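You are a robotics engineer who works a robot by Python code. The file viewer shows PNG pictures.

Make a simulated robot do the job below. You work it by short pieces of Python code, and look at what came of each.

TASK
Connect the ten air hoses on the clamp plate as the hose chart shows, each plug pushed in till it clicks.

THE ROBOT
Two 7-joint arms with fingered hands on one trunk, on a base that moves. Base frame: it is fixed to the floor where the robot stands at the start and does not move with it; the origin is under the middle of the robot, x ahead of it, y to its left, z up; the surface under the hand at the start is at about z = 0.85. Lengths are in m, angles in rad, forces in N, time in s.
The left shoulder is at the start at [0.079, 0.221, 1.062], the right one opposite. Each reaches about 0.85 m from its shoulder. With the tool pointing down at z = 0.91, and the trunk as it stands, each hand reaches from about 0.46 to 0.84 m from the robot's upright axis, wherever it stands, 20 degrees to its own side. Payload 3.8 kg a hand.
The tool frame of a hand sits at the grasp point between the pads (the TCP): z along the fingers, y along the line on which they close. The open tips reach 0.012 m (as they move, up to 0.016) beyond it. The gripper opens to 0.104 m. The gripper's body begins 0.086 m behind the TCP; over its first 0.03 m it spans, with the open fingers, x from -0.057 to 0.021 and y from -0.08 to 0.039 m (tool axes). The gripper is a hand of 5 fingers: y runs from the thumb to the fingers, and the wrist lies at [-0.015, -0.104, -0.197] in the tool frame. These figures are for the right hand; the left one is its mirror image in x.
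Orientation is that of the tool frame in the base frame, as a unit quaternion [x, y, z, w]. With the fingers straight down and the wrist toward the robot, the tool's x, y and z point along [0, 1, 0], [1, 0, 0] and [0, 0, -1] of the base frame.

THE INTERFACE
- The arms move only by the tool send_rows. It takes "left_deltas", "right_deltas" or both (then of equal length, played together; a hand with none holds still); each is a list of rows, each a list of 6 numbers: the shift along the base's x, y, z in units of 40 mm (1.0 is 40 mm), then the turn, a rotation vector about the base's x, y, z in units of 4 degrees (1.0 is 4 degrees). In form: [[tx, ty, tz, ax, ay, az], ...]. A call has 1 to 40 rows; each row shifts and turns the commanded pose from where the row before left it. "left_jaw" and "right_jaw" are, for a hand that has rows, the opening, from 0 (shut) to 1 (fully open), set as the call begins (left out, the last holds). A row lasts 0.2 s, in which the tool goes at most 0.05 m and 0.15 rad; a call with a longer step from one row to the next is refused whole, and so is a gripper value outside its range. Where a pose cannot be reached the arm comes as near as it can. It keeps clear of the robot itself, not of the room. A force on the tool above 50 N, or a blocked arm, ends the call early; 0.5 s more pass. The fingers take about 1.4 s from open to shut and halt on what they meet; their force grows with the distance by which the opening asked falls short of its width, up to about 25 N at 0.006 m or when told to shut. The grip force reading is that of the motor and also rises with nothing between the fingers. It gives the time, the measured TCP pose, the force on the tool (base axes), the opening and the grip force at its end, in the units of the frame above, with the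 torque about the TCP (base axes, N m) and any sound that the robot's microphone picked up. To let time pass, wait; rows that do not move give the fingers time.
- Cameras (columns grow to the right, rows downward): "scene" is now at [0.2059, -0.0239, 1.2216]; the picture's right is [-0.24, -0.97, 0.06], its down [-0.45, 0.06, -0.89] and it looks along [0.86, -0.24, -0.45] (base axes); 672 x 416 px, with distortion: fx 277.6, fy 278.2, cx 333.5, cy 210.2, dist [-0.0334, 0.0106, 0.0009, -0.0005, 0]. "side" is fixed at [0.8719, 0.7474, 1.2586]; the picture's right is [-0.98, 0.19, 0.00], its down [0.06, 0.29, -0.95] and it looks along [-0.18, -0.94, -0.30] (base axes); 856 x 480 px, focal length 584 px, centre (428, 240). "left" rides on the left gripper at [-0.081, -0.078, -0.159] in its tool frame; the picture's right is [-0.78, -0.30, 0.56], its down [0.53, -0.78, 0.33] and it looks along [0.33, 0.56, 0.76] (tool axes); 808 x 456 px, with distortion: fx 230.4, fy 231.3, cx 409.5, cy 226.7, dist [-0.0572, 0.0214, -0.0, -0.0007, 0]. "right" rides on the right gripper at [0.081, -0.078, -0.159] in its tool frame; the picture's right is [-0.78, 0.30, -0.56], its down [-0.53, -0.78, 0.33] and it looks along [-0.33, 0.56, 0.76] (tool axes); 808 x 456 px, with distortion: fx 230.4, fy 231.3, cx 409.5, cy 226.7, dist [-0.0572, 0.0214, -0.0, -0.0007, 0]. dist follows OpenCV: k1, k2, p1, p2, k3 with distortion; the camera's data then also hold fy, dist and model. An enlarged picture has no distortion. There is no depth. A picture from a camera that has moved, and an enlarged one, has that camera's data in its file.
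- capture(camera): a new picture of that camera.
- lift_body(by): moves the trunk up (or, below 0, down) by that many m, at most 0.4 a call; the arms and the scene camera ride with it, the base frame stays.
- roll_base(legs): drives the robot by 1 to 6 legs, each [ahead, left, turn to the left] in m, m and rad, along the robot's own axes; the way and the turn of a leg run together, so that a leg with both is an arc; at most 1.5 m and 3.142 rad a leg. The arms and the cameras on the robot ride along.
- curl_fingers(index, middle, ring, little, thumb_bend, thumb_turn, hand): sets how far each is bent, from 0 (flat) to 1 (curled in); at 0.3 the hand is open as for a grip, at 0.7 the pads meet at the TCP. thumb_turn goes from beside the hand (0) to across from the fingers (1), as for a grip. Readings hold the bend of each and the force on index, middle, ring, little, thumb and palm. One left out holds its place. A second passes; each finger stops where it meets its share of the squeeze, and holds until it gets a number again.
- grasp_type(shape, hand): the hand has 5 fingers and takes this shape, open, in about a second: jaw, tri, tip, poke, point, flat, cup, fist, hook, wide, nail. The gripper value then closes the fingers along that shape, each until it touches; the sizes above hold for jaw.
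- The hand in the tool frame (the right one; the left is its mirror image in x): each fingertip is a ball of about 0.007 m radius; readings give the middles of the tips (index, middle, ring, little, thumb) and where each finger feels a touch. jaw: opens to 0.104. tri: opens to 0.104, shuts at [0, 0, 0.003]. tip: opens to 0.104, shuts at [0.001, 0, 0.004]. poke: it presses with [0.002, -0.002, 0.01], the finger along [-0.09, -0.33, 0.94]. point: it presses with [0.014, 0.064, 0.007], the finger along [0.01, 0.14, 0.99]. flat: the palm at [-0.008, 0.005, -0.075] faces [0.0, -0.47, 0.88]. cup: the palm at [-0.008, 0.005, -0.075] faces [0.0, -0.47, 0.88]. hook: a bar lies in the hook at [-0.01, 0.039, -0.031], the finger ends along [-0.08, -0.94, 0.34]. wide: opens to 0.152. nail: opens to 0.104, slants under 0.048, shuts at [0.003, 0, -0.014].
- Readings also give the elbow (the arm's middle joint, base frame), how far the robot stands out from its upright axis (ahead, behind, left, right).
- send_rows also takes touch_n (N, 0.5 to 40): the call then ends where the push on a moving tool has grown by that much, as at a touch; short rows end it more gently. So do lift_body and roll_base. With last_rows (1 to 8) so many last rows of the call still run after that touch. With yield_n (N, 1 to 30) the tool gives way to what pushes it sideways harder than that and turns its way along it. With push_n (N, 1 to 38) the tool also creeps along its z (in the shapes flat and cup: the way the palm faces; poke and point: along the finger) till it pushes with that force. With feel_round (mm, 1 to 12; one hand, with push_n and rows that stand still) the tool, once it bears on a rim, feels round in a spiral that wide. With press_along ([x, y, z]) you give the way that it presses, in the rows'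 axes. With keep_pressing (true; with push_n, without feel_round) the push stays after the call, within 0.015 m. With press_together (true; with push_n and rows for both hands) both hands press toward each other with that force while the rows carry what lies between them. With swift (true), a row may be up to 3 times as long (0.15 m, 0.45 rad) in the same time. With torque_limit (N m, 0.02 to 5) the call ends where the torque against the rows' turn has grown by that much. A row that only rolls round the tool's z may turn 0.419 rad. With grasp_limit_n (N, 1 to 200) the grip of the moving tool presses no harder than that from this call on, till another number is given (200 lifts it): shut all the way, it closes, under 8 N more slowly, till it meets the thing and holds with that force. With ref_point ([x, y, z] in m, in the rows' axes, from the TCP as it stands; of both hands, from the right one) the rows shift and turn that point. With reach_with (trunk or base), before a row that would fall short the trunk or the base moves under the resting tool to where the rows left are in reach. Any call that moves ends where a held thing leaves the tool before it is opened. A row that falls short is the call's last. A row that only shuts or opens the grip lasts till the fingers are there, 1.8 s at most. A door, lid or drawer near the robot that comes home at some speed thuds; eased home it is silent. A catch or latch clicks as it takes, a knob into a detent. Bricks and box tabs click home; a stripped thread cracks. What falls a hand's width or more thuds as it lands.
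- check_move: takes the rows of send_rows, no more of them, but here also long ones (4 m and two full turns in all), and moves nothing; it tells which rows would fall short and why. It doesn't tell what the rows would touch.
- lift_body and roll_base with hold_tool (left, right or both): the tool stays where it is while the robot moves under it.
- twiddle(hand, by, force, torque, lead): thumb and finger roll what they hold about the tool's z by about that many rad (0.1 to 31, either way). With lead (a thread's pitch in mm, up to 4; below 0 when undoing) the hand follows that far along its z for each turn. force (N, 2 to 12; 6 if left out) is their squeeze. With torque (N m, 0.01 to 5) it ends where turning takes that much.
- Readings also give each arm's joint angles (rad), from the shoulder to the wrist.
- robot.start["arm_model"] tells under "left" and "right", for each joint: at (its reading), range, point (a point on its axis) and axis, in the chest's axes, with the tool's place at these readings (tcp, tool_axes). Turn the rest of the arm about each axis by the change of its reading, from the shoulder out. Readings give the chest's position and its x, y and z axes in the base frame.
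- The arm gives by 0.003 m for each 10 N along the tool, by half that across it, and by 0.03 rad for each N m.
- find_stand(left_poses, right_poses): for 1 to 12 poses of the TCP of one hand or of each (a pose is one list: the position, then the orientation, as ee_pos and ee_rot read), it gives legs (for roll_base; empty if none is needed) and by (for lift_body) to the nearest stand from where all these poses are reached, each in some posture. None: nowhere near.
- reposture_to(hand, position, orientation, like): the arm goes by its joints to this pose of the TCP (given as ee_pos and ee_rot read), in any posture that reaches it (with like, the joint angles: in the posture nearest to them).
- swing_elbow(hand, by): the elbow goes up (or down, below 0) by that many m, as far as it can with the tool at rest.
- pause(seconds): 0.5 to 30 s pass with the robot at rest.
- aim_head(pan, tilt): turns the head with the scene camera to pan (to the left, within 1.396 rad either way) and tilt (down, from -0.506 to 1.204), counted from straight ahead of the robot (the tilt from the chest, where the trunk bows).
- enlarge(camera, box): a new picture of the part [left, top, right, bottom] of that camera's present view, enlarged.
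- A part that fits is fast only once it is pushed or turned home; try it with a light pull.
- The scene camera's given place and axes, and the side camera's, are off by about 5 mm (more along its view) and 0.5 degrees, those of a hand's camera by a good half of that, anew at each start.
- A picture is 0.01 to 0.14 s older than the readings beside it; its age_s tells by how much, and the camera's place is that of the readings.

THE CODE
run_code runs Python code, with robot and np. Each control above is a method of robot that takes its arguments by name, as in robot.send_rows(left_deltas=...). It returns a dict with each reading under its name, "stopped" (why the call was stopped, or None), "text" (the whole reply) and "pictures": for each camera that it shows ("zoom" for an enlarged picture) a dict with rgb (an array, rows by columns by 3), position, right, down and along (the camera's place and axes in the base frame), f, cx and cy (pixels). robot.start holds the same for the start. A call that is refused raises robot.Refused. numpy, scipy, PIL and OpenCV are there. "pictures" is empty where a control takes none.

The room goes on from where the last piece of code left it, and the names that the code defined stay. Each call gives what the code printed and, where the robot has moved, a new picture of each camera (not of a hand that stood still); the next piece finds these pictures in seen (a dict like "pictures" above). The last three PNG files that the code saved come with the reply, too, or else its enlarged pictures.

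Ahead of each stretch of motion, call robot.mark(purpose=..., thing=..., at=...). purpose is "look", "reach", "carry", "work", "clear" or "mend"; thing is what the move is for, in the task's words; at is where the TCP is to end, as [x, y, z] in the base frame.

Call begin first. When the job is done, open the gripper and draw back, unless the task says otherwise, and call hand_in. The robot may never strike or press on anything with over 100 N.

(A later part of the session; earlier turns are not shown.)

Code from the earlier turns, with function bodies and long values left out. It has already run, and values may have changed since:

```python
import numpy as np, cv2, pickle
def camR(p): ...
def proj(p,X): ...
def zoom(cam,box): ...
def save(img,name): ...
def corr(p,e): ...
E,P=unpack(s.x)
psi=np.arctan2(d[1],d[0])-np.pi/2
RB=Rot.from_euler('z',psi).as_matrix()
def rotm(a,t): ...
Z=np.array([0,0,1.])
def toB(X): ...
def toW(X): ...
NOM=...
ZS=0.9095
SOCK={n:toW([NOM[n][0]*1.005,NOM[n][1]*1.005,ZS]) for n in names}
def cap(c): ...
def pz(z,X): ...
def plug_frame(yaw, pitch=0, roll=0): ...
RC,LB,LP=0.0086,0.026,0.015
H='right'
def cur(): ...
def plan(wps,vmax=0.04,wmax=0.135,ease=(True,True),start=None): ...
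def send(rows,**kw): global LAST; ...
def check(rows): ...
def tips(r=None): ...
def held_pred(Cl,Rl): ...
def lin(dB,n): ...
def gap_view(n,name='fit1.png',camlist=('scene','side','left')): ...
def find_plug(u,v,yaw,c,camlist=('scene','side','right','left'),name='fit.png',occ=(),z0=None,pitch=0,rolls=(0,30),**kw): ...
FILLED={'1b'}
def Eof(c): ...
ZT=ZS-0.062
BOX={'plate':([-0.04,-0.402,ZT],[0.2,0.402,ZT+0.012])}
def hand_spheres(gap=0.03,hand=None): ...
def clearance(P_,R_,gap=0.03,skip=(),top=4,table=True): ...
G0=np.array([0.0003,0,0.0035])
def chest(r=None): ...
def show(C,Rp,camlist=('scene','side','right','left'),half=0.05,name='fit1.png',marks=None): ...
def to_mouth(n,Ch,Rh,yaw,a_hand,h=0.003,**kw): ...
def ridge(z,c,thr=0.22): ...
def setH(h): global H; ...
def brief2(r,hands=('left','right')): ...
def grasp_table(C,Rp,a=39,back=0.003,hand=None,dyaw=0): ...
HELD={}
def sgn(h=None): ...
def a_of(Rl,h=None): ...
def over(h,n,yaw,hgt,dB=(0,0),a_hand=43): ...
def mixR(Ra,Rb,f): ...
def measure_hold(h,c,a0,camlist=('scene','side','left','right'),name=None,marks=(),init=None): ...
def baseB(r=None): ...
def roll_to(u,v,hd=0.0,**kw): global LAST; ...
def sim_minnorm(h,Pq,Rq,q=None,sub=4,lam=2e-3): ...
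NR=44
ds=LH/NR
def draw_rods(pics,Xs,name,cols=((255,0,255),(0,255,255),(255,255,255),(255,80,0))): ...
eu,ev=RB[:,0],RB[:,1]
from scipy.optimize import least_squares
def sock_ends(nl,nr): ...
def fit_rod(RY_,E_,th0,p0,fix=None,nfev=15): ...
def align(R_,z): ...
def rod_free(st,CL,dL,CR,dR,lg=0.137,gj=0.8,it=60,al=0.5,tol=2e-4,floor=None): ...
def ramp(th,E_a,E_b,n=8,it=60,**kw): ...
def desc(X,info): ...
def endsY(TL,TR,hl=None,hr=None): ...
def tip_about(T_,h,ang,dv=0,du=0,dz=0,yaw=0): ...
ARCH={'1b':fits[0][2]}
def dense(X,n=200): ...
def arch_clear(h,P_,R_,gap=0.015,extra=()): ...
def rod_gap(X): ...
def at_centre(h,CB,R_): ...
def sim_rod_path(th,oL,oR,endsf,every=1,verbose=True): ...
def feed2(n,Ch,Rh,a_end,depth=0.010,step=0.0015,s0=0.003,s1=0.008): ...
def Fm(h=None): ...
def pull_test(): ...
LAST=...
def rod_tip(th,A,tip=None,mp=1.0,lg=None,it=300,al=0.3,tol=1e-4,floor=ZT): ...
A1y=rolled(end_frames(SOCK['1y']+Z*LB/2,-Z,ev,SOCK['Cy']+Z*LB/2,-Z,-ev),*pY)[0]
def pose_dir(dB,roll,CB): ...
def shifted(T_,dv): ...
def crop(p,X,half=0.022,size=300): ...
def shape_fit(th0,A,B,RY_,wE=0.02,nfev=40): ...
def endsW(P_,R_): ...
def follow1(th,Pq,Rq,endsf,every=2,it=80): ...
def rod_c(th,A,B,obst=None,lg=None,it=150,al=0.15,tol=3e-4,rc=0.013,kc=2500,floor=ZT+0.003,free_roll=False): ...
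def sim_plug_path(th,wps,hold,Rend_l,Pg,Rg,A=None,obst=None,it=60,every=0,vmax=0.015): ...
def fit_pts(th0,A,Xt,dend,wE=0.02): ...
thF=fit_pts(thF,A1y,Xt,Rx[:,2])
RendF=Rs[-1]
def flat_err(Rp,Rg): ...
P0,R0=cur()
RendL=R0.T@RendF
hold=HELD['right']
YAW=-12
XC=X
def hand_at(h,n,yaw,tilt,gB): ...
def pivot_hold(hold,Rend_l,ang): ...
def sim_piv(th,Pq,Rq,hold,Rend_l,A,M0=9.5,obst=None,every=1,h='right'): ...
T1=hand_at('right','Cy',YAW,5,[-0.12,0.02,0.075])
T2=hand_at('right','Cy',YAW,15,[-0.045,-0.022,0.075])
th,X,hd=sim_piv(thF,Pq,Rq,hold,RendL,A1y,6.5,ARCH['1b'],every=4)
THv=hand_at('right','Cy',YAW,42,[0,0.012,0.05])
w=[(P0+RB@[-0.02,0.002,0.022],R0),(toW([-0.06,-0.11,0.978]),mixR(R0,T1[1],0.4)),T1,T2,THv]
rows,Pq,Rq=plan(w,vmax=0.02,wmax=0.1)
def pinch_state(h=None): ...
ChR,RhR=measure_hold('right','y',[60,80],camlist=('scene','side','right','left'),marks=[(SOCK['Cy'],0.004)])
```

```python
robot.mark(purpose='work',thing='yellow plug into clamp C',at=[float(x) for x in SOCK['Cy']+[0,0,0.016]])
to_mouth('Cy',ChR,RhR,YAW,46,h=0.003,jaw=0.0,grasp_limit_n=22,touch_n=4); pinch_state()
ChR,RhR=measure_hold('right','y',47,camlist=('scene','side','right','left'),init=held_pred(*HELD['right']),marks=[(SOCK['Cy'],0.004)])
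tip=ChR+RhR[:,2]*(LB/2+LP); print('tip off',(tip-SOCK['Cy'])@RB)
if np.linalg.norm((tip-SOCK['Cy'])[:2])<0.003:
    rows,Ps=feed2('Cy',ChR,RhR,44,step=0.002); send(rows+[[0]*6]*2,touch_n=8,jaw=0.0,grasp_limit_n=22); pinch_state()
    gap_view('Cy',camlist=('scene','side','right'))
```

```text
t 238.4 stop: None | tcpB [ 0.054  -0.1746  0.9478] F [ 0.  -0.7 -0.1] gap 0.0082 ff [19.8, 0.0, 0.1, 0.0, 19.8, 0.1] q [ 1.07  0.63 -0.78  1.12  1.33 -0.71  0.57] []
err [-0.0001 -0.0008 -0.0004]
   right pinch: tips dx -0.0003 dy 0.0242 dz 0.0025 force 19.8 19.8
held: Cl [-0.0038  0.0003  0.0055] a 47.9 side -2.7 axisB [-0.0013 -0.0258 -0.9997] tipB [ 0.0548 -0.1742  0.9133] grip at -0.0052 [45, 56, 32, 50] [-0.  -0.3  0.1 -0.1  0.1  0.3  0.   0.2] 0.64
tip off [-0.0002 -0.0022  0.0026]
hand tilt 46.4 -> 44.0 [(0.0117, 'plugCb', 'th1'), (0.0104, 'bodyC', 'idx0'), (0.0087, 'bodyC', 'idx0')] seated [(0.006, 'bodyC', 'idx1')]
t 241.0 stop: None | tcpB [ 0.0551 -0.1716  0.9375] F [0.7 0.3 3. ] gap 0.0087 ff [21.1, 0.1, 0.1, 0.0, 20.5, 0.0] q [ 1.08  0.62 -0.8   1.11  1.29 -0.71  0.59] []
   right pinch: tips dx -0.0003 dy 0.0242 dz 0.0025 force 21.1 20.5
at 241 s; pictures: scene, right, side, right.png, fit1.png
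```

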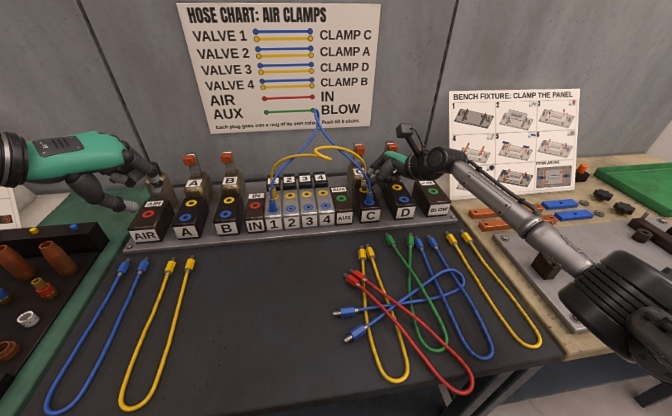

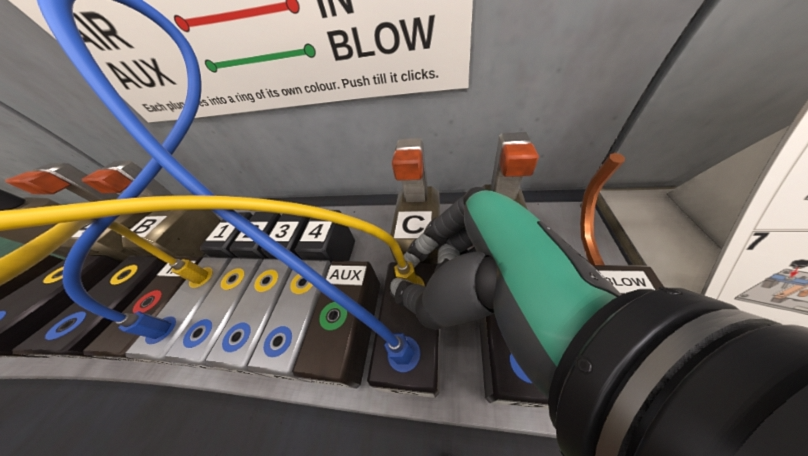

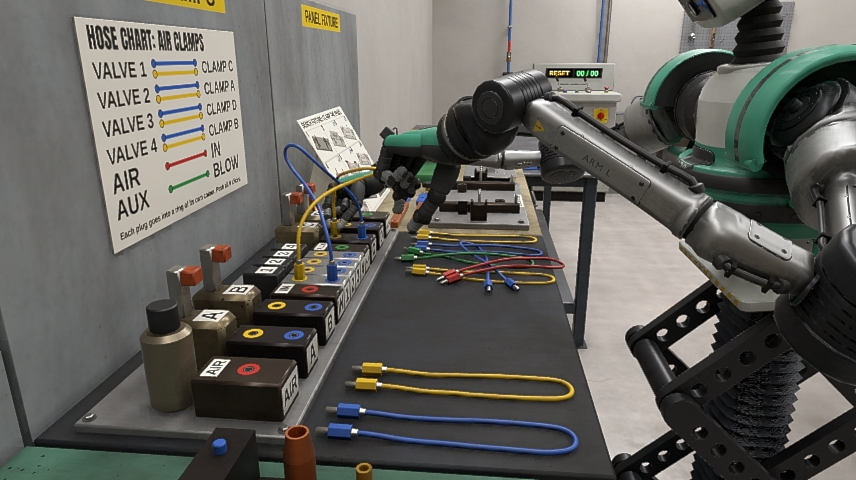

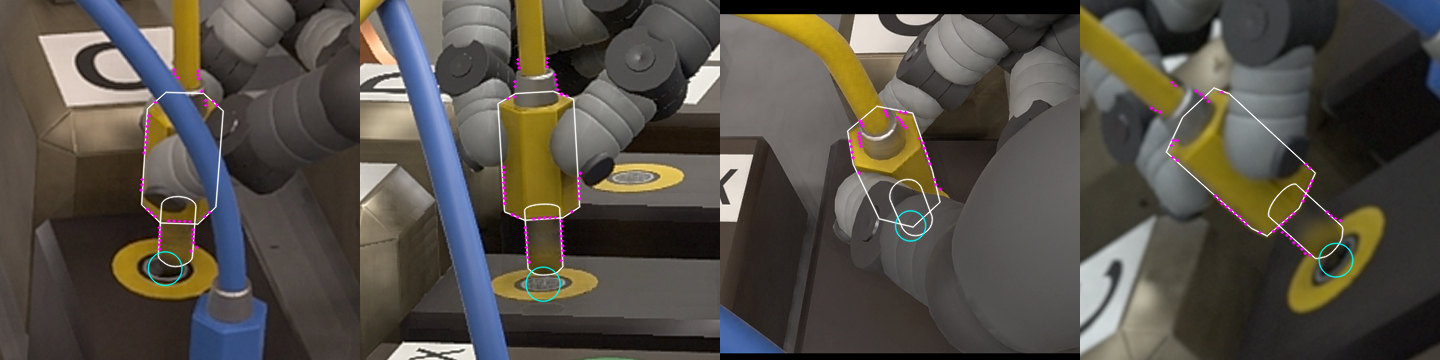

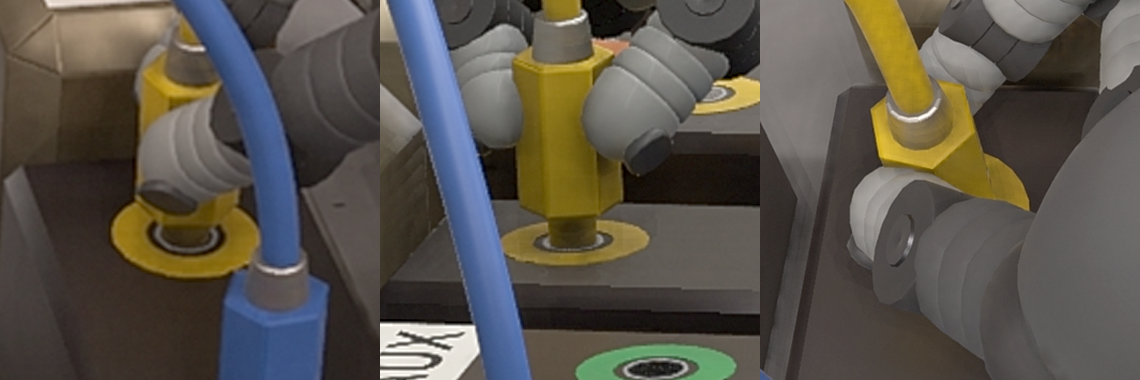

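```python
def push_home(dz=0.016,dB=(0,0),lim=24):
    F=Fm(); r=send(lin([dB[0]+F[0]/3000,dB[1]+F[1]/3000,-dz],7)+[[0]*6]*2,touch_n=20,jaw=0.0,grasp_limit_n=lim); pinch_state(); return 'snap' in r['text']
def pull_test(lim=24):
    F=Fm(); z0=cur()[0][2]; dz=(F[2]+4)/1500+0.0025
    send(lin([F[0]/3000,F[1]/3000,dz],4)+[[0]*6]*2,jaw=0.0,grasp_limit_n=lim); print('  pull',Fm().round(1),'rise',round(cur()[0][2]-z0,4)); return Fm()[2]
if push_home(): pull_test()
gap_view('Cy',camlist=('scene','side','right'))
```

```text
t 243.1 stop: None | tcpB [ 0.0525 -0.1729  0.9279] F [ 0.7  0.  14.2] gap 0.0091 ff [24.7, 0.0, 0.1, 0.0, 24.6, 0.0] q [ 1.06  0.61 -0.79  1.09  1.31 -0.68  0.55] ['heard: snap']
   right pinch: tips dx -0.0001 dy 0.0235 dz 0.0023 force 24.7 24.6
t 244.3 stop: None | tcpB [ 0.0538 -0.1725  0.9302] F [-0.9  0.5 -2.5] gap 0.0084 ff [22.2, 0.0, 0.0, 0.0, 23.2, 0.0] q [ 1.07  0.62 -0.79  1.1   1.28 -0.7   0.58] []
  pull [-0.9  0.5 -2.5] rise 0.0023
at 244 s; pictures: scene, right, side, fit1.png
```

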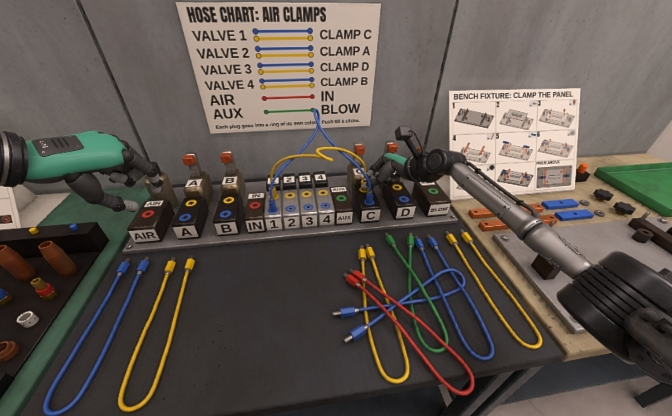

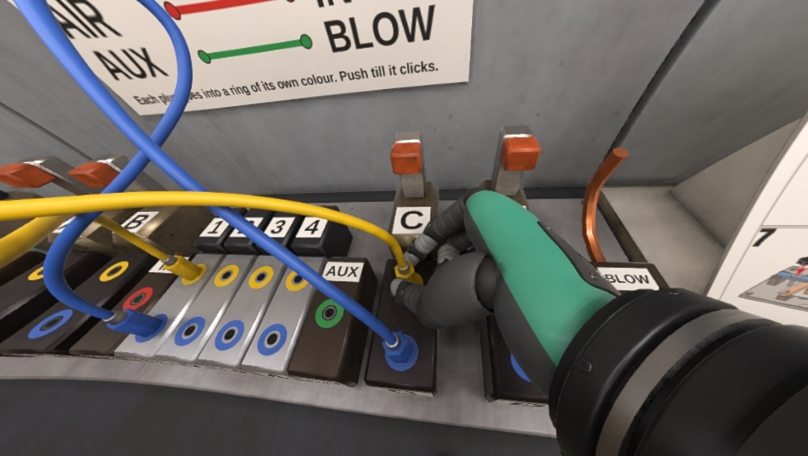

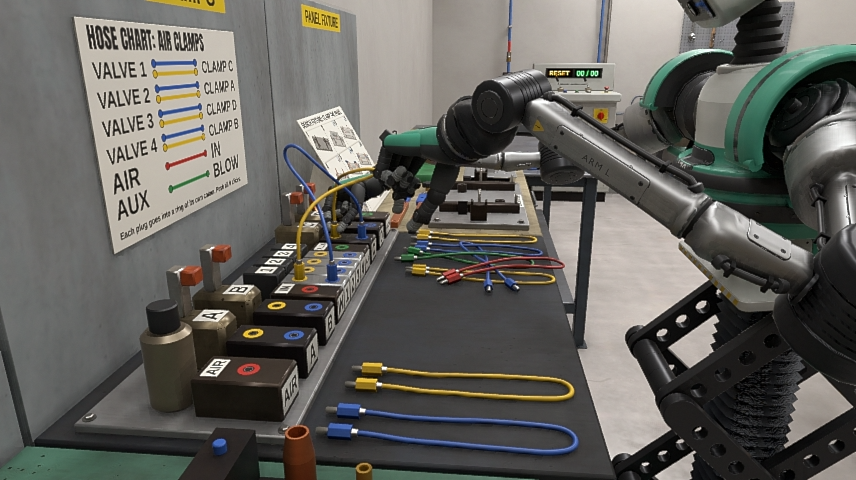

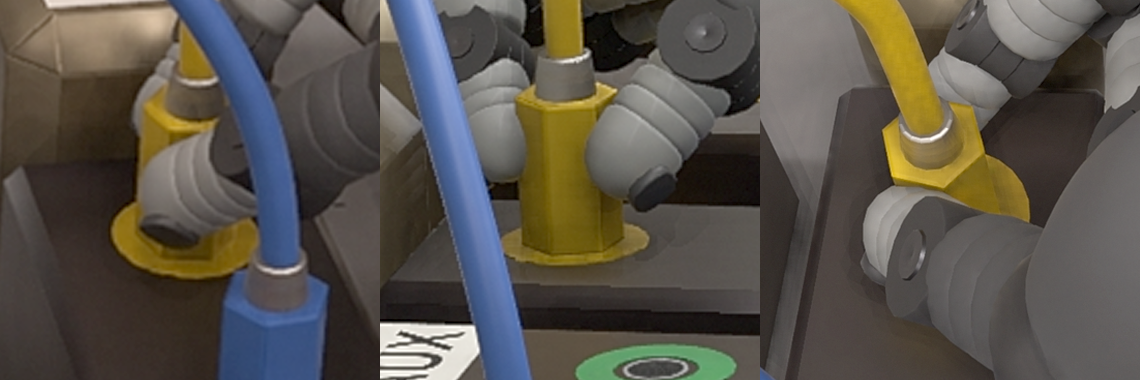

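```python
FILLED.add('Cy')
def clr_filled(h,n,yaw,filled,tilts=(46,35),stub=0.045):
    setH(h); best=9
    B=dict(BOX)
    for m in filled: B['p'+m]=([NOM[m][0]-.008,NOM[m][1]-.008,ZS],[NOM[m][0]+.008,NOM[m][1]+.008,ZS+0.033]); B['h'+m]=([NOM[m][0]-.003,NOM[m][1]-.003,ZS],[NOM[m][0]+.003,NOM[m][1]+.003,ZS+stub])
    lo=np.array([b[0] for b in B.values()],float); hi=np.array([b[1] for b in B.values()],float); ks=list(B)
    for tilt,hh,gap in ((tilts[0],0.030,0.015),((tilts[0]+tilts[1])/2,0.023,0.015),(tilts[1],0.015,0.024)):
        P_,R_=hand_at(h,n,yaw,tilt,[0,0,hh]); S,N=hand_spheres(gap); X=toB(P_+S[:,:3]@R_.T)
        q=np.maximum(lo[None]-X[:,None],X[:,None]-hi[None]); d=np.linalg.norm(np.maximum(q,0),axis=2)+np.minimum(q.max(2),0)-S[:,3:4]
        i,j=np.unravel_index(np.argmin(d),d.shape)
        if d[i,j]<best: best=d[i,j]; who=ks[j]
    return best,who
def yaw_table(h,n,filled,**kw):
    print(h[0],n,sorted(set(filled)-FILLED),' '.join('%d:%.0f'%(y,clr_filled(h,n,y,filled,**kw)[0]*1000) for y in range(20,-131,-10)))
F0=set(FILLED)
yaw_table('left','3y',F0); yaw_table('right','Dy',F0); yaw_table('right','2y',F0); yaw_table('left','Ay',F0)
yaw_table('right','2y',F0|{'3y'}); yaw_table('left','3y',F0|{'2y'}); yaw_table('left','3y',F0|{'2y','2b'}); yaw_table('left','3y',F0|{'2y'},tilts=(38,20)); yaw_table('right','2y',F0|{'3y'},tilts=(38,20))
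F1=F0|{'2y','3y','Ay','Dy'}
yaw_table('right','IN',F1); yaw_table('right','IN',F1|{'By','Bb'}); yaw_table('left','AIR',F1)
yaw_table('right','2b',F1); yaw_table('left','3b',F1); yaw_table('left','3b',F1|{'2b'}); yaw_table('right','2b',F1|{'3b'}); yaw_table('left','Ab',F1|{'AIR'}); yaw_table('right','Db',F1)
F2=F1|{'2b','3b','Ab','Db','IN','AIR'}
yaw_table('right','4b',F2); yaw_table('right','4y',F2|{'4b'}); yaw_table('left','Bb',F2); yaw_table('left','By',F2|{'Bb'}); yaw_table('left','AUX',F2|{'4b','4y'}); yaw_table('left','AUX',F2); yaw_table('right','4y',F2|{'AUX','4b'}); yaw_table('right','4y',F2|{'AUX'}); yaw_table('right','BLOW',F2)
setH('right')
```

```text
l 3y [] 20:6 10:3 0:3 -10:-7 -20:-4 -30:5 -40:3 -50:1 -60:7 -70:7 -80:7 -90:7 -100:7 -110:7 -120:7 -130:7
r Dy [] 20:-25 10:-22 0:-16 -10:-12 -20:-4 -30:6 -40:7 -50:7 -60:7 -70:7 -80:7 -90:7 -100:7 -110:7 -120:7 -130:7
r 2y [] 20:6 10:5 0:5 -10:6 -20:7 -30:7 -40:7 -50:7 -60:7 -70:5 -80:1 -90:-3 -100:-5 -110:-6 -120:-7 -130:-10
l Ay [] 20:-22 10:-14 0:-4 -10:1 -20:3 -30:6 -40:7 -50:7 -60:7 -70:7 -80:7 -90:7 -100:7 -110:7 -120:7 -130:7
r 2y ['3y'] 20:-0 10:-7 0:-8 -10:-9 -20:-10 -30:-9 -40:-8 -50:-12 -60:-6 -70:-4 -80:-4 -90:-3 -100:-5 -110:-6 -120:-7 -130:-10
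l 3y ['2y'] 20:-0 10:-7 0:-8 -10:-9 -20:-10 -30:-9 -40:-8 -50:-12 -60:-6 -70:-4 -80:-4 -90:-2 -100:2 -110:6 -120:7 -130:7
l 3y ['2b', '2y'] 20:-0 10:-7 0:-8 -10:-9 -20:-10 -30:-9 -40:-8 -50:-12 -60:-11 -70:-13 -80:-5 -90:-2 -100:2 -110:6 -120:7 -130:7
l 3y ['2y'] 20:3 10:-4 0:-8 -10:-9 -20:-10 -30:-8 -40:-5 -50:-7 -60:-9 -70:-5 -80:-2 -90:-2 -100:-0 -110:3 -120:7 -130:7
r 2y ['3y'] 20:3 10:-4 0:-8 -10:-9 -20:-10 -30:-8 -40:-5 -50:-7 -60:-9 -70:-5 -80:-2 -90:-3 -100:-4 -110:-4 -120:-3 -130:-6
r IN ['2y', '3y', 'Ay', 'Dy'] 20:-10 10:-11 0:-11 -10:-5 -20:-7 -30:-10 -40:-10 -50:-11 -60:-11 -70:-8 -80:-7 -90:-5 -100:-1 -110:3 -120:7 -130:7
r IN ['2y', '3y', 'Ay', 'Bb', 'By', 'Dy'] 20:-10 10:-11 0:-11 -10:-5 -20:-7 -30:-10 -40:-10 -50:-11 -60:-11 -70:-8 -80:-7 -90:-5 -100:-1 -110:3 -120:7 -130:7
l AIR ['2y', '3y', 'Ay', 'Dy'] 20:7 10:7 0:7 -10:7 -20:7 -30:7 -40:7 -50:7 -60:7 -70:7 -80:7 -90:7 -100:7 -110:7 -120:7 -130:7
r 2b ['2y', '3y', 'Ay', 'Dy'] 20:-1 10:6 0:7 -10:7 -20:7 -30:7 -40:7 -50:7 -60:7 -70:5 -80:1 -90:-3 -100:-5 -110:-6 -120:-6 -130:-5
l 3b ['2y', '3y', 'Ay', 'Dy'] 20:-1 10:3 0:3 -10:-7 -20:-4 -30:5 -40:7 -50:7 -60:7 -70:7 -80:7 -90:7 -100:7 -110:7 -120:7 -130:7
l 3b ['2b', '2y', '3y', 'Ay', 'Dy'] 20:-1 10:-7 0:-8 -10:-9 -20:-10 -30:-9 -40:-8 -50:-12 -60:-6 -70:-4 -80:-4 -90:-2 -100:2 -110:6 -120:7 -130:7
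r 2b ['2y', '3b', '3y', 'Ay', 'Dy'] 20:-1 10:-7 0:-8 -10:-9 -20:-10 -30:-9 -40:-8 -50:-12 -60:-6 -70:-4 -80:-4 -90:-3 -100:-5 -110:-6 -120:-6 -130:-5
l Ab ['2y', '3y', 'AIR', 'Ay', 'Dy'] 20:0 10:0 0:-6 -10:4 -20:7 -30:7 -40:7 -50:7 -60:7 -70:7 -80:7 -90:7 -100:7 -110:7 -120:7 -130:7
r Db ['2y', '3y', 'Ay', 'Dy'] 20:0 10:7 0:7 -10:7 -20:7 -30:7 -40:7 -50:7 -60:7 -70:7 -80:7 -90:7 -100:7 -110:7 -120:7 -130:7
r 4b ['2b', '2y', '3b', '3y', 'AIR', 'Ab', 'Ay', 'Db', 'Dy', 'IN'] 20:7 10:7 0:7 -10:4 -20:7 -30:7 -40:7 -50:7 -60:7 -70:5 -80:1 -90:-3 -100:-5 -110:-6 -120:-6 -130:-5
r 4y ['2b', '2y', '3b', '3y', '4b', 'AIR', 'Ab', 'Ay', 'Db', 'Dy', 'IN'] 20:-1 10:5 0:5 -10:4 -20:6 -30:5 -40:4 -50:6 -60:7 -70:1 -80:-6 -90:-8 -100:-9 -110:-10 -120:-11 -130:-10
l Bb ['2b', '2y', '3b', '3y', 'AIR', 'Ab', 'Ay', 'Db', 'Dy', 'IN'] 20:2 10:7 0:5 -10:-7 -20:-2 -30:7 -40:7 -50:7 -60:7 -70:7 -80:7 -90:7 -100:7 -110:7 -120:7 -130:7
l By ['2b', '2y', '3b', '3y', 'AIR', 'Ab', 'Ay', 'Bb', 'Db', 'Dy', 'IN'] 20:-2 10:-3 0:-0 -10:-7 -20:-2 -30:5 -40:3 -50:5 -60:7 -70:1 -80:-6 -90:-8 -100:-9 -110:-10 -120:-11 -130:-7
l AUX ['2b', '2y', '3b', '3y', '4b', '4y', 'AIR', 'Ab', 'Ay', 'Db', 'Dy', 'IN'] 20:-10 10:-11 0:-11 -10:-5 -20:-7 -30:-10 -40:-10 -50:-11 -60:-11 -70:-8 -80:-7 -90:-5 -100:-1 -110:3 -120:7 -130:7
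l AUX ['2b', '2y', '3b', '3y', 'AIR', 'Ab', 'Ay', 'Db', 'Dy', 'IN'] 20:5 10:-7 0:-3 -10:6 -20:1 -30:-8 -40:-1 -50:7 -60:7 -70:7 -80:7 -90:7 -100:7 -110:7 -120:7 -130:7
r 4y ['2b', '2y', '3b', '3y', '4b', 'AIR', 'AUX', 'Ab', 'Ay', 'Db', 'Dy', 'IN'] 20:-1 10:3 0:5 -10:4 -20:-2 -30:-9 -40:-8 -50:-10 -60:-11 -70:-11 -80:-6 -90:-8 -100:-9 -110:-10 -120:-11 -130:-10
r 4y ['2b', '2y', '3b', '3y', 'AIR', 'AUX', 'Ab', 'Ay', 'Db', 'Dy', 'IN'] 20:-1 10:3 0:5 -10:4 -20:-2 -30:-9 -40:-8 -50:-10 -60:-11 -70:-11 -80:-6 -90:-5 -100:-5 -110:-6 -120:-7 -130:-10
r BLOW ['2b', '2y', '3b', '3y', 'AIR', 'Ab', 'Ay', 'Db', 'Dy', 'IN'] 20:-4 10:1 0:6 -10:7 -20:7 -30:7 -40:7 -50:7 -60:7 -70:7 -80:7 -90:7 -100:7 -110:7 -120:7 -130:7
at 244 s; pictures: none, as the robot has not moved
```

```python
setH('right'); P_,R_=cur()
Ppk,Rpk=grasp_table(toW([-0.099,0.246,ZT+0.008]),plug_frame(psi),40,0.004,'right')
w=[(P_-R_[:,2]*0.03,R_),(toW([0.01,-0.24,1.02]),None),(toW([-0.12,-0.24,1.06]),mixR(R_,Rpk,0.2)),(toW([-0.2,-0.14,1.03]),mixR(R_,Rpk,0.7))]
rows,Pq,Rq=plan(w,vmax=0.035); print(min(clearance(p,r_,0.024,top=1) for p,r_ in zip(Pq,Rq))); c=check(rows); print(sim_minnorm('right',Pq,Rq)[::3].round(2))
robot.mark(purpose='clear',thing='yellow plug in clamp C',at=[float(x) for x in w[-1][0]])
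send([[0]*6]*2+rows,jaw=0.24)
```

```text
[(0.0015, 'plugCy', 'idxT')]
18 rows: every row is in reach
right fingertips at the last pose, as now bent (base frame): [[0.618, -0.29, 1.032], [0.582, -0.3, 1.085], [0.586, -0.314, 1.096], [0.59, -0.322, 1.106], [0.602, -0.306, 1.026]]
[[ 1.07  0.64 -0.78  1.12  1.3  -0.72  0.57]
 [ 1.09  0.83 -0.71  1.29  1.41 -0.84  0.43]
 [ 0.94  1.15 -0.63  1.74  1.46 -0.82  0.48]
 [ 0.78  1.42 -0.57  2.01  1.58 -0.67  0.29]
 [ 0.75  1.49 -0.57  2.17  1.51 -0.59  0.05]
 [ 0.75  1.43 -0.61  2.32  1.27 -0.61 -0.09]]
t 249.5 stop: None | tcpB [-0.1989 -0.1407  1.0332] F [-0.4 -0.   0.5] gap 0.0235 ff [0.0, 0.0, 0.0, 0.0, 0.0, 0.0] q [ 0.75  1.37 -0.61  2.36  1.18 -0.66 -0.14] []
at 250 s; pictures: scene, right, side
```

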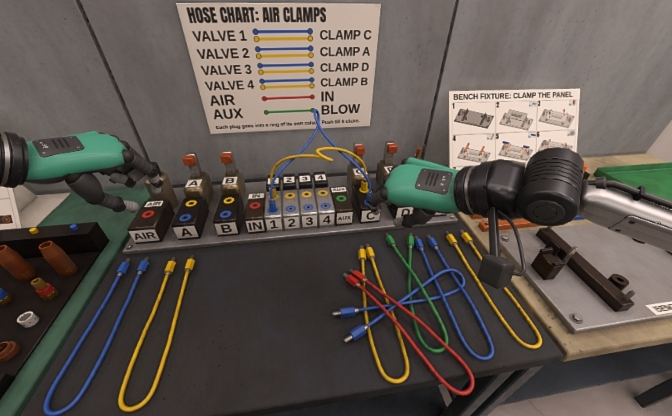

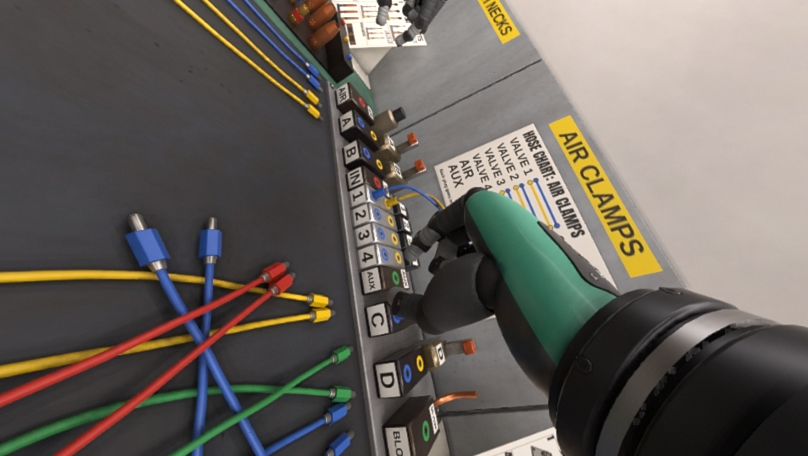

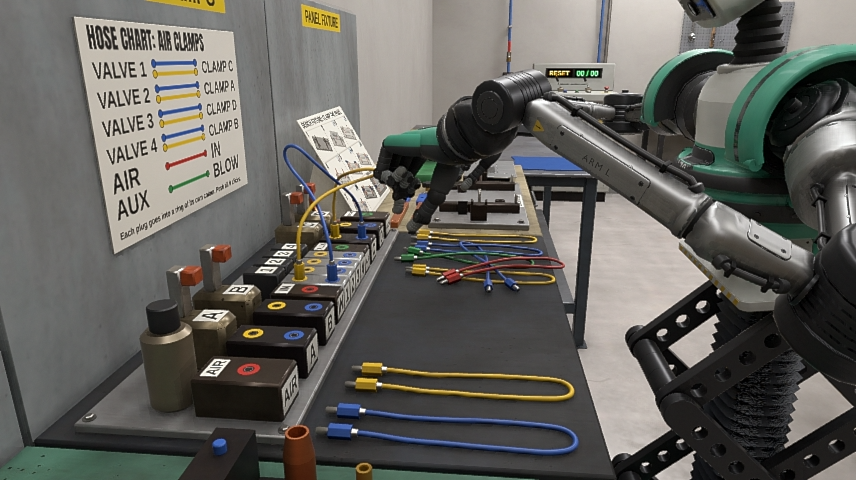

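```python
print(robot.start['stands out'],LAST['stands out'],baseB())
robot.mark(purpose='look',thing='floor beside the bench',at=[float(x) for x in cur()[0]])
LAST=robot.aim_head(pan=0.55,tilt=1.2)
p=corr(cap('scene'),E['scene']); im=np.ascontiguousarray(cv2.resize((255*(p['rgb']/255.)**0.6).astype(np.uint8),None,fx=2,fy=2))
for u in (-0.5,-0.4,-0.3):
    for v in (0.0,0.2,0.4,0.6):
        q=proj(p,toW([u,v,0.0]))[0]*2; cv2.circle(im,(int(q[0]),int(q[1])),3,(255,0,0),-1); cv2.putText(im,'%.1f,%.1f'%(u,v),(int(q[0])+4,int(q[1])),0,0.4,(255,0,0),1)
save(im,'a.png')
```

```text
[0.649, 0.316, 0.439, 0.542] [0.56, 0.321, 0.56, 0.577] [-0.6703  0.0148  0.1441]
at 251 s; pictures: scene, side, a.png
```

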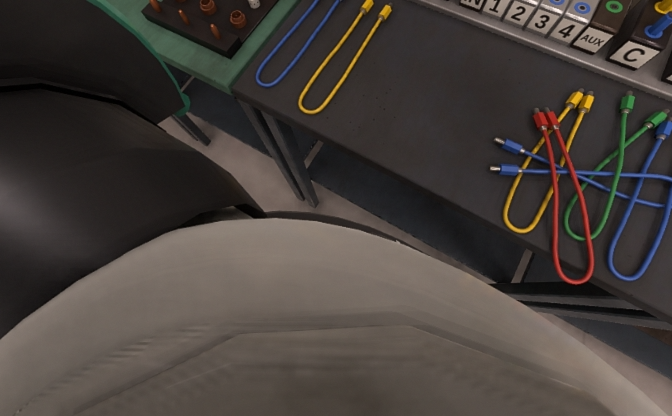

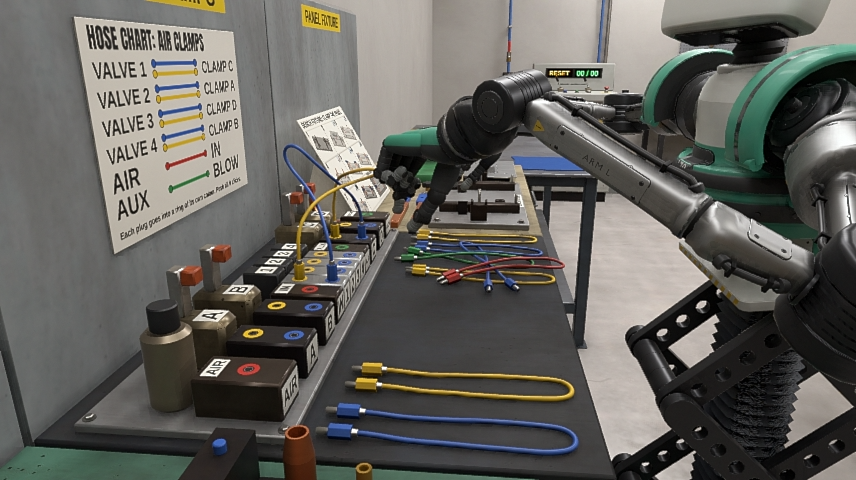

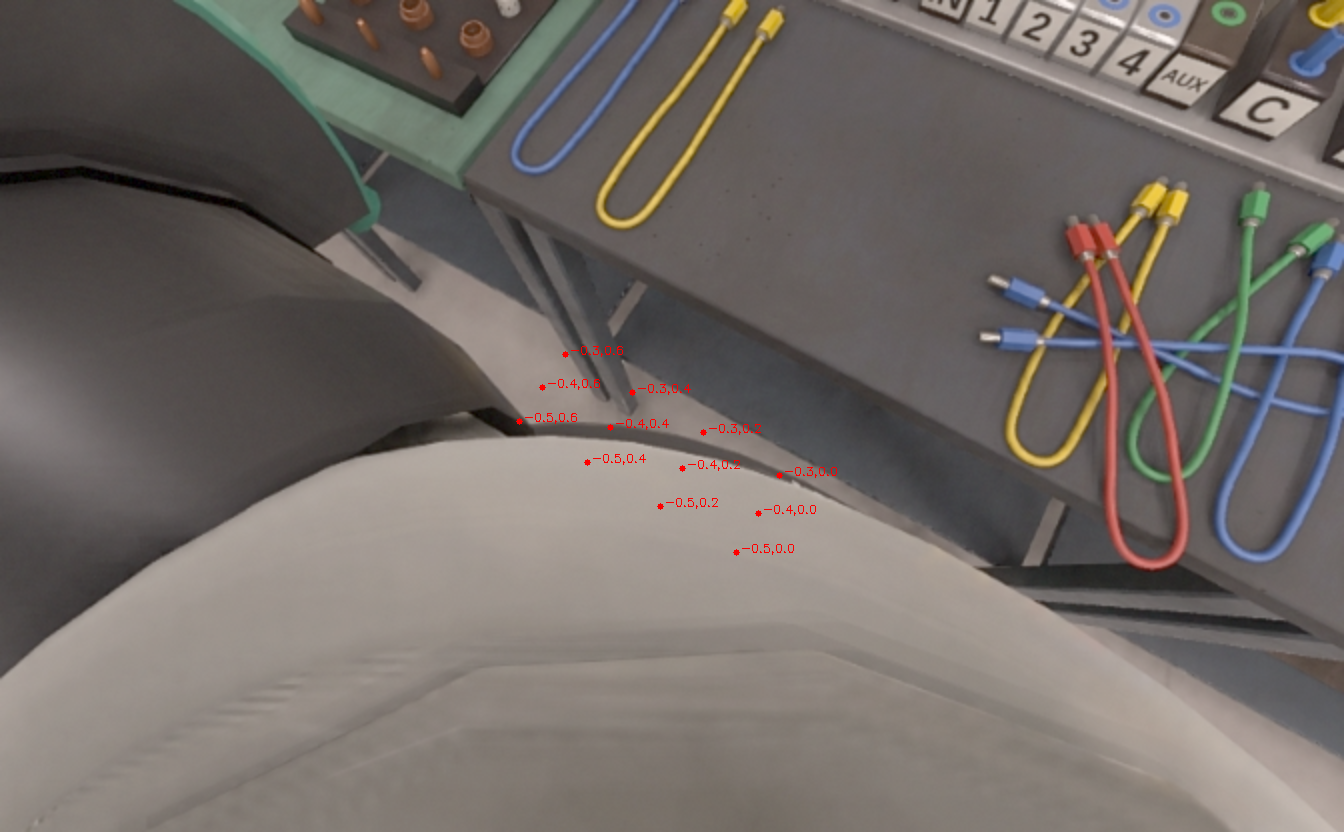

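```python
robot.mark(purpose='reach',thing='yellow hose for clamp A and valve 2',at=[float(x) for x in Ppk])
LAST=robot.aim_head(pan=-0.05,tilt=0.6)
roll_to(-0.68,0.19,0.0); brief2(LAST); c_,C_=chest()
```

```text
base [-0.6778  0.1897 -0.1424] None 254.7 []
t 254.7 stop: None []
   L [-0.1547  0.4063  1.0721] F [ 0.   0.  -0.5] gap 0.0275 ff [0.0, 0.0, 0.1, 0.0, 0.0, 0.1] q [ 0.7   1.13 -0.3   2.02  1.52 -1.01 -0.43] elb [-0.54  0.67  1.08]
   R [-0.2097  0.0282  1.0331] F [ 0.1  0.8 -1. ] gap 0.0235 ff [0.0, 0.0, 0.0, 0.2, 0.0, 0.0] q [ 0.75  1.37 -0.61  2.36  1.18 -0.66 -0.14] elb [-0.57 -0.31  1.13]
at 255 s; pictures: scene, right, left, side
```

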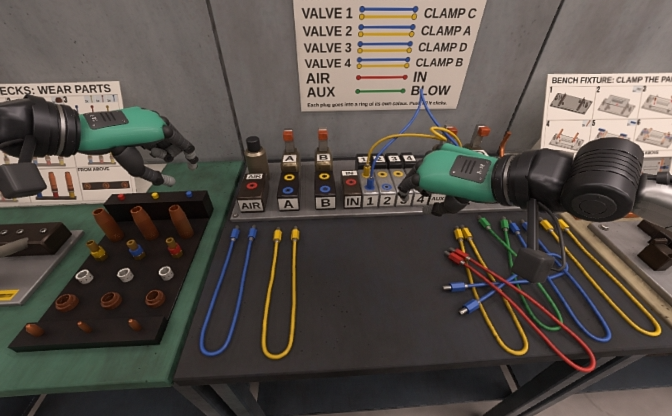

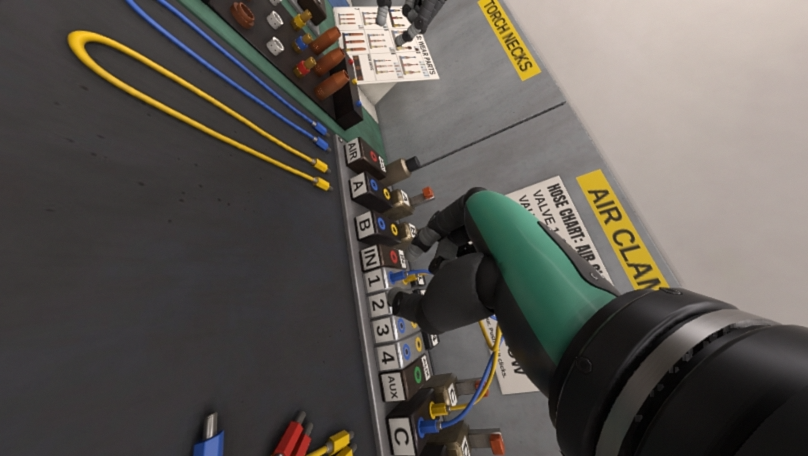

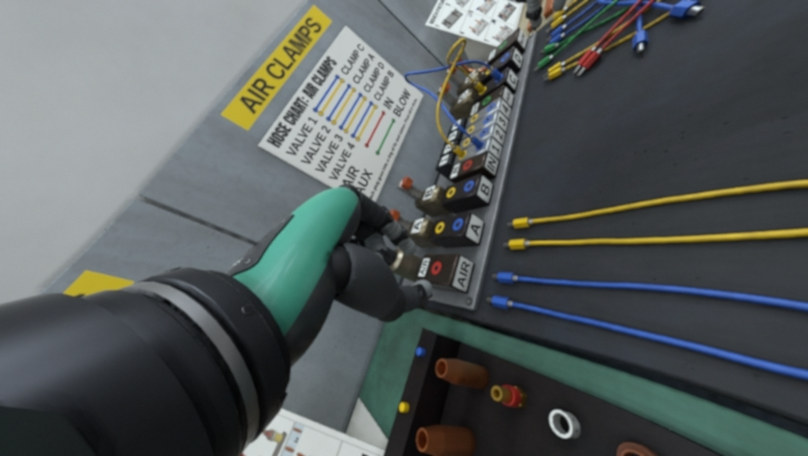

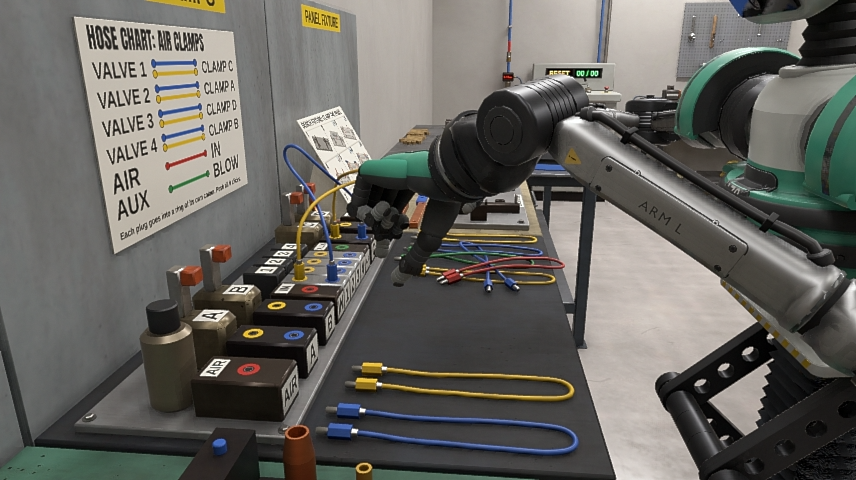

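```python
C1,Rp1=find_plug(-0.099,0.285,0,'y',name='a.png'); C2,Rp2=find_plug(-0.099,0.246,0,'y',name='b.png')
from scipy.ndimage import distance_transform_edt, map_coordinates, gaussian_filter
def views_for(X,cams=('scene','side','left','right'),margin=14):
    vs=[]
    for c in cams:
        pic=corr(cap(c),Eof(c)); ok=(X-pic['position'])@pic['along']>0.3*np.linalg.norm(X-pic['position'],axis=1)
        if ok.sum()<10: continue
        uv=proj(pic,X[ok]); h_,w_=pic['rgb'].shape[:2]; l,t=np.maximum(uv.min(0)-margin,0); r_,b=np.minimum(uv.max(0)+margin,[w_-1,h_-1])
        if r_-l<20 or b-t<20: continue
        z=corr(zoom(c,[l,t,r_,b]),Eof(c)); z['R']=camR(z); z['cam']=c; vs.append(z)
    return vs
def trace(X0,c,vs,scales=(0.02,0.008,0.004)):
    maps=[ridge(z,c) for z in vs]; X=X0.copy(); n=len(X)
    from scipy.interpolate import CubicSpline
    kk=np.linspace(0,n-1,15); Bm=np.array([CubicSpline(kk,np.eye(15)[j])(np.arange(n)) for j in range(15)]).T[:,1:-1]
    def f(p,sc):
        Y=X0+Bm@p.reshape(-1,3); r_=[]
        for z,m in zip(vs,maps):
            uv=pz(z,Y); dep=np.abs((Y-z['position'])@z['along']); d=(0.003-np.minimum(map_coordinates(m,[uv[:,1],uv[:,0]],order=1,mode='nearest')*dep/z['f'],0.003))
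            r_.append(np.sqrt(np.log1p((d/sc)**2)))
        r_.append((np.linalg.norm(np.diff(Y,axis=0),axis=1)-ds)/0.002); r_.append((np.diff(Y-X0,2,axis=0)/0.004).ravel())
        return np.concatenate(r_)
    p=np.zeros(39)
    for sc in scales: p=least_squares(f,p,args=(sc,),x_scale=0.005,diff_step=None,max_nfev=25,jac=lambda p,sc:np.array([(f(p+e,sc)-f(p-e,sc))/0.0008 for e in np.eye(39)*0.0004]).T).x
    return X0+Bm@p.reshape(-1,3)
Xb=ARCH['1b'].copy(); hgt=Xb[:,2]-Xb[0,2]; Xb=Xb+eu*(0.09*(hgt/0.21)**1.6)[:,None]-Z*(0.025*(hgt/0.21)**2)[:,None]
vs=views_for(np.r_[Xb,XC]); ARCH['1b']=trace(Xb,'b',vs); ARCH['1y']=trace(XC,'y',vs)
draw_rods(vs,[ARCH['1b'],ARCH['1y']],'c.png'); print(toB(ARCH['1b'])[::4].round(3)); print(toB(ARCH['1y'])[::4].round(3))
```

```text
plug [-0.0991  0.285   0.856 ] yaw 0.3 pitch -0.1 roll -0.1 [69, 85, 79, 82] [ 0.1 -0.1  0.  -0.1 -0.1 -0.2  0.1 -0. ] 0.46
plug [-0.099  0.245  0.856] yaw 0.2 pitch -0.1 roll 0.2 [65, 82, 75, 84] [ 0.1 -0.1  0.  -0.1 -0.1 -0.2  0.  -0. ] 0.45
[[ 0.     0.063  0.937]
 [ 0.007  0.055  0.98 ]
 [ 0.025  0.025  1.011]
 [ 0.049 -0.012  1.034]
 [ 0.079 -0.045  1.054]
 [ 0.108 -0.061  1.087]
 [ 0.077 -0.05   1.105]
 [ 0.05  -0.068  1.072]
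 [ 0.029 -0.096  1.043]
 [ 0.016 -0.129  1.016]
 [ 0.008 -0.16   0.983]
 [-0.    -0.172  0.937]]
[[ 0.055  0.063  0.937]
 [ 0.055  0.053  0.983]
 [ 0.046  0.021  1.017]
 [ 0.03  -0.023  1.033]
 [-0.    -0.056  1.044]
 [-0.042 -0.073  1.058]
 [-0.043 -0.041  1.074]
 [-0.005 -0.057  1.064]
 [ 0.017 -0.09   1.051]
 [ 0.035 -0.124  1.032]
 [ 0.049 -0.155  1.005]
 [ 0.055 -0.174  0.968]]
at 255 s; pictures: a.png, b.png, c.png
```

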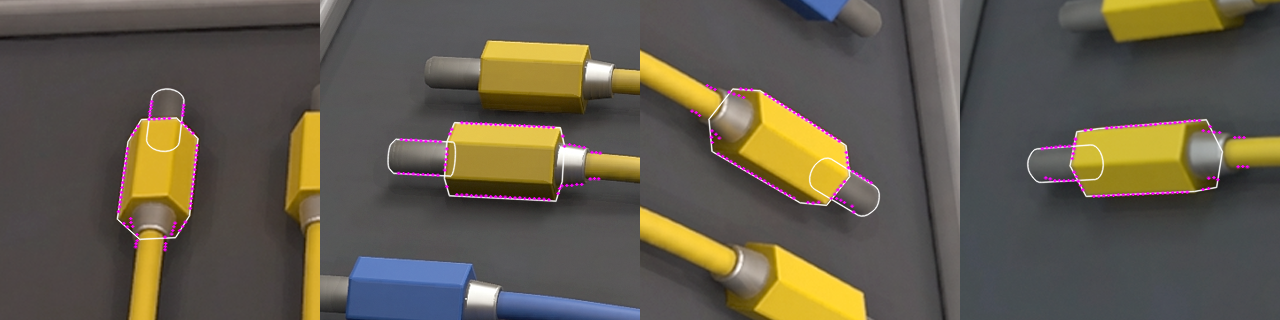

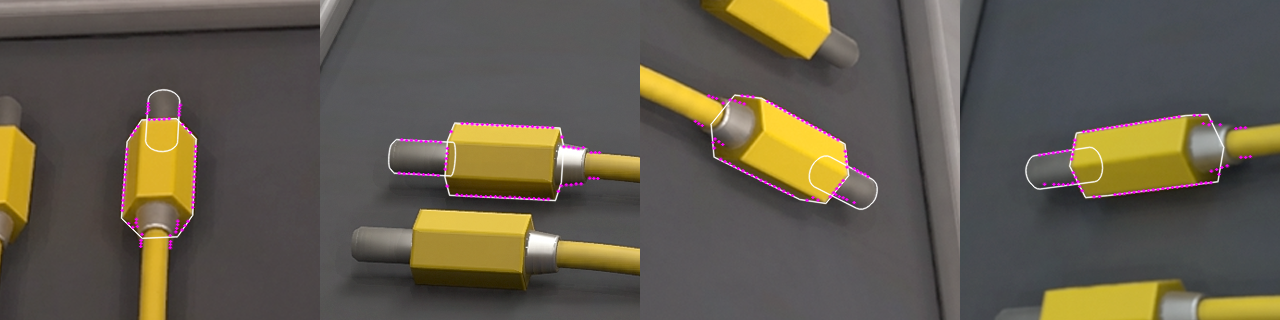

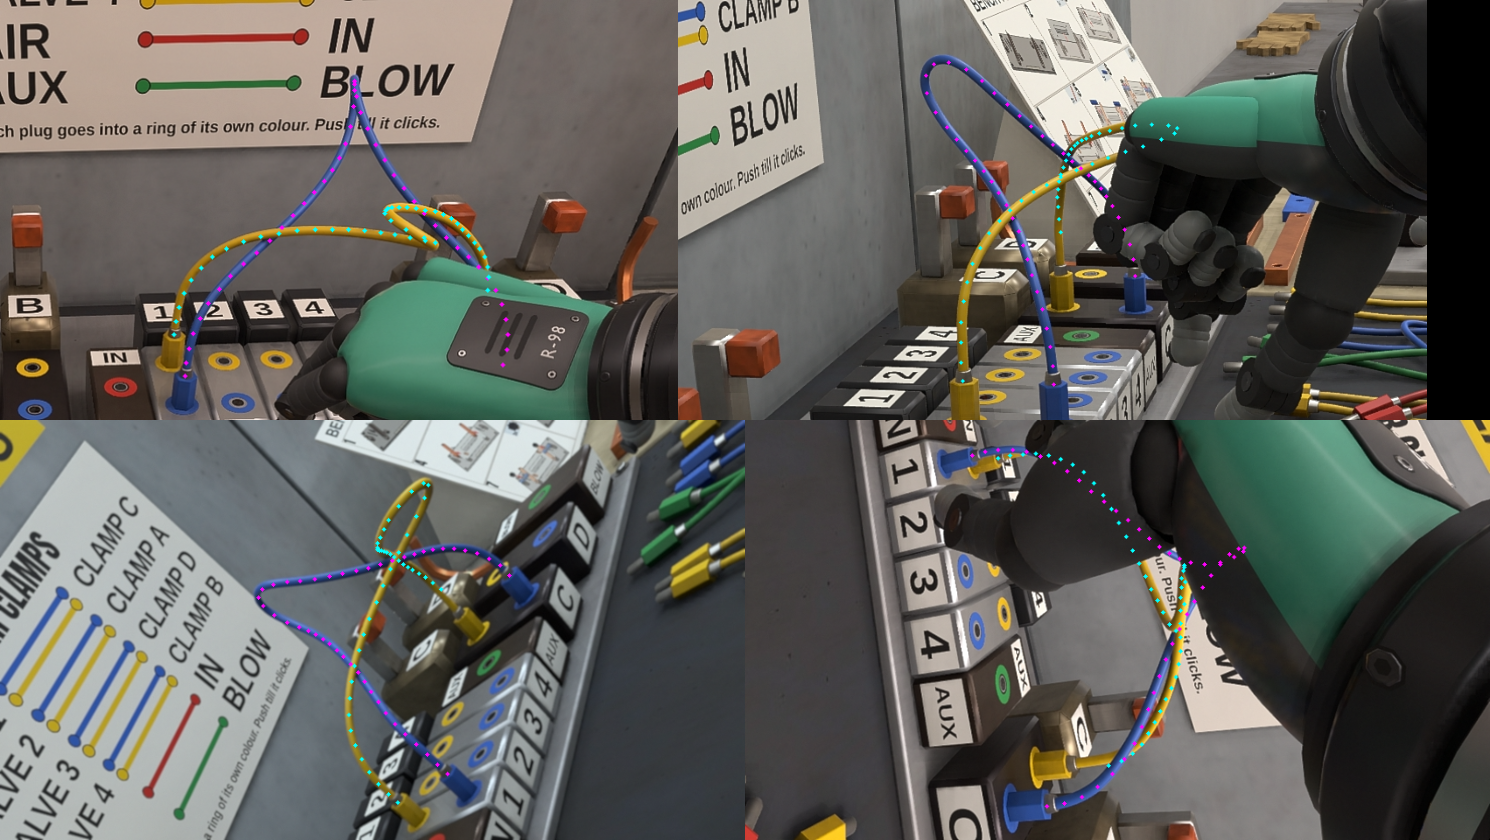

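```python
setH('right'); Pg,Rg=grasp_table(C2,Rp2,40,0.004,'right'); Ph=Pg+Z*0.016
P0,R0=cur(); w=[(Pg+RB@[-0.035,-0.04,0.075],mixR(R0,Rg,0.85)),(Ph,Rg)]
rows,Pq,Rq=plan(w,vmax=0.04); c=check(rows); print(sim_minnorm('right',Pq,Rq)[-1].round(2),min(arch_clear('right',p,r_,0.028) for p,r_ in zip(Pq,Rq)))
robot.mark(purpose='reach',thing='right plug of the yellow hose',at=[float(x) for x in Pg])
if 'every row' in c['text']:
    send(rows,jaw=0.26); err=cur()[0]-Ph; print('err',err@RB,toB(tips()))
    show(C2,Rp2,camlist=('scene','side','right'))
```

```text
10 rows: every row is in reach
right fingertips at the last pose, as now bent (base frame): [[0.818, 0.066, 0.874], [0.778, 0.053, 0.914], [0.781, 0.049, 0.931], [0.784, 0.047, 0.944], [0.805, 0.027, 0.874]]
[ 0.96  0.45 -1.17  1.7   0.54 -0.7  -0.63] (0.146, '1y', 'lit2')
t 257.1 stop: None | tcpB [-0.1051  0.2481  0.8756] F [-0.1 -0.6  0.4] gap 0.0237 ff [0.0, 0.0, 0.0, 0.0, 0.0, 0.0] q [ 0.96  0.44 -1.17  1.69  0.53 -0.7  -0.64] []
err [ 0.0004  0.0032 -0.0009] [[-0.1015  0.268   0.8724]
 [-0.1023  0.2267  0.8736]]
at 257 s; pictures: scene, right, side, fit1.png
```

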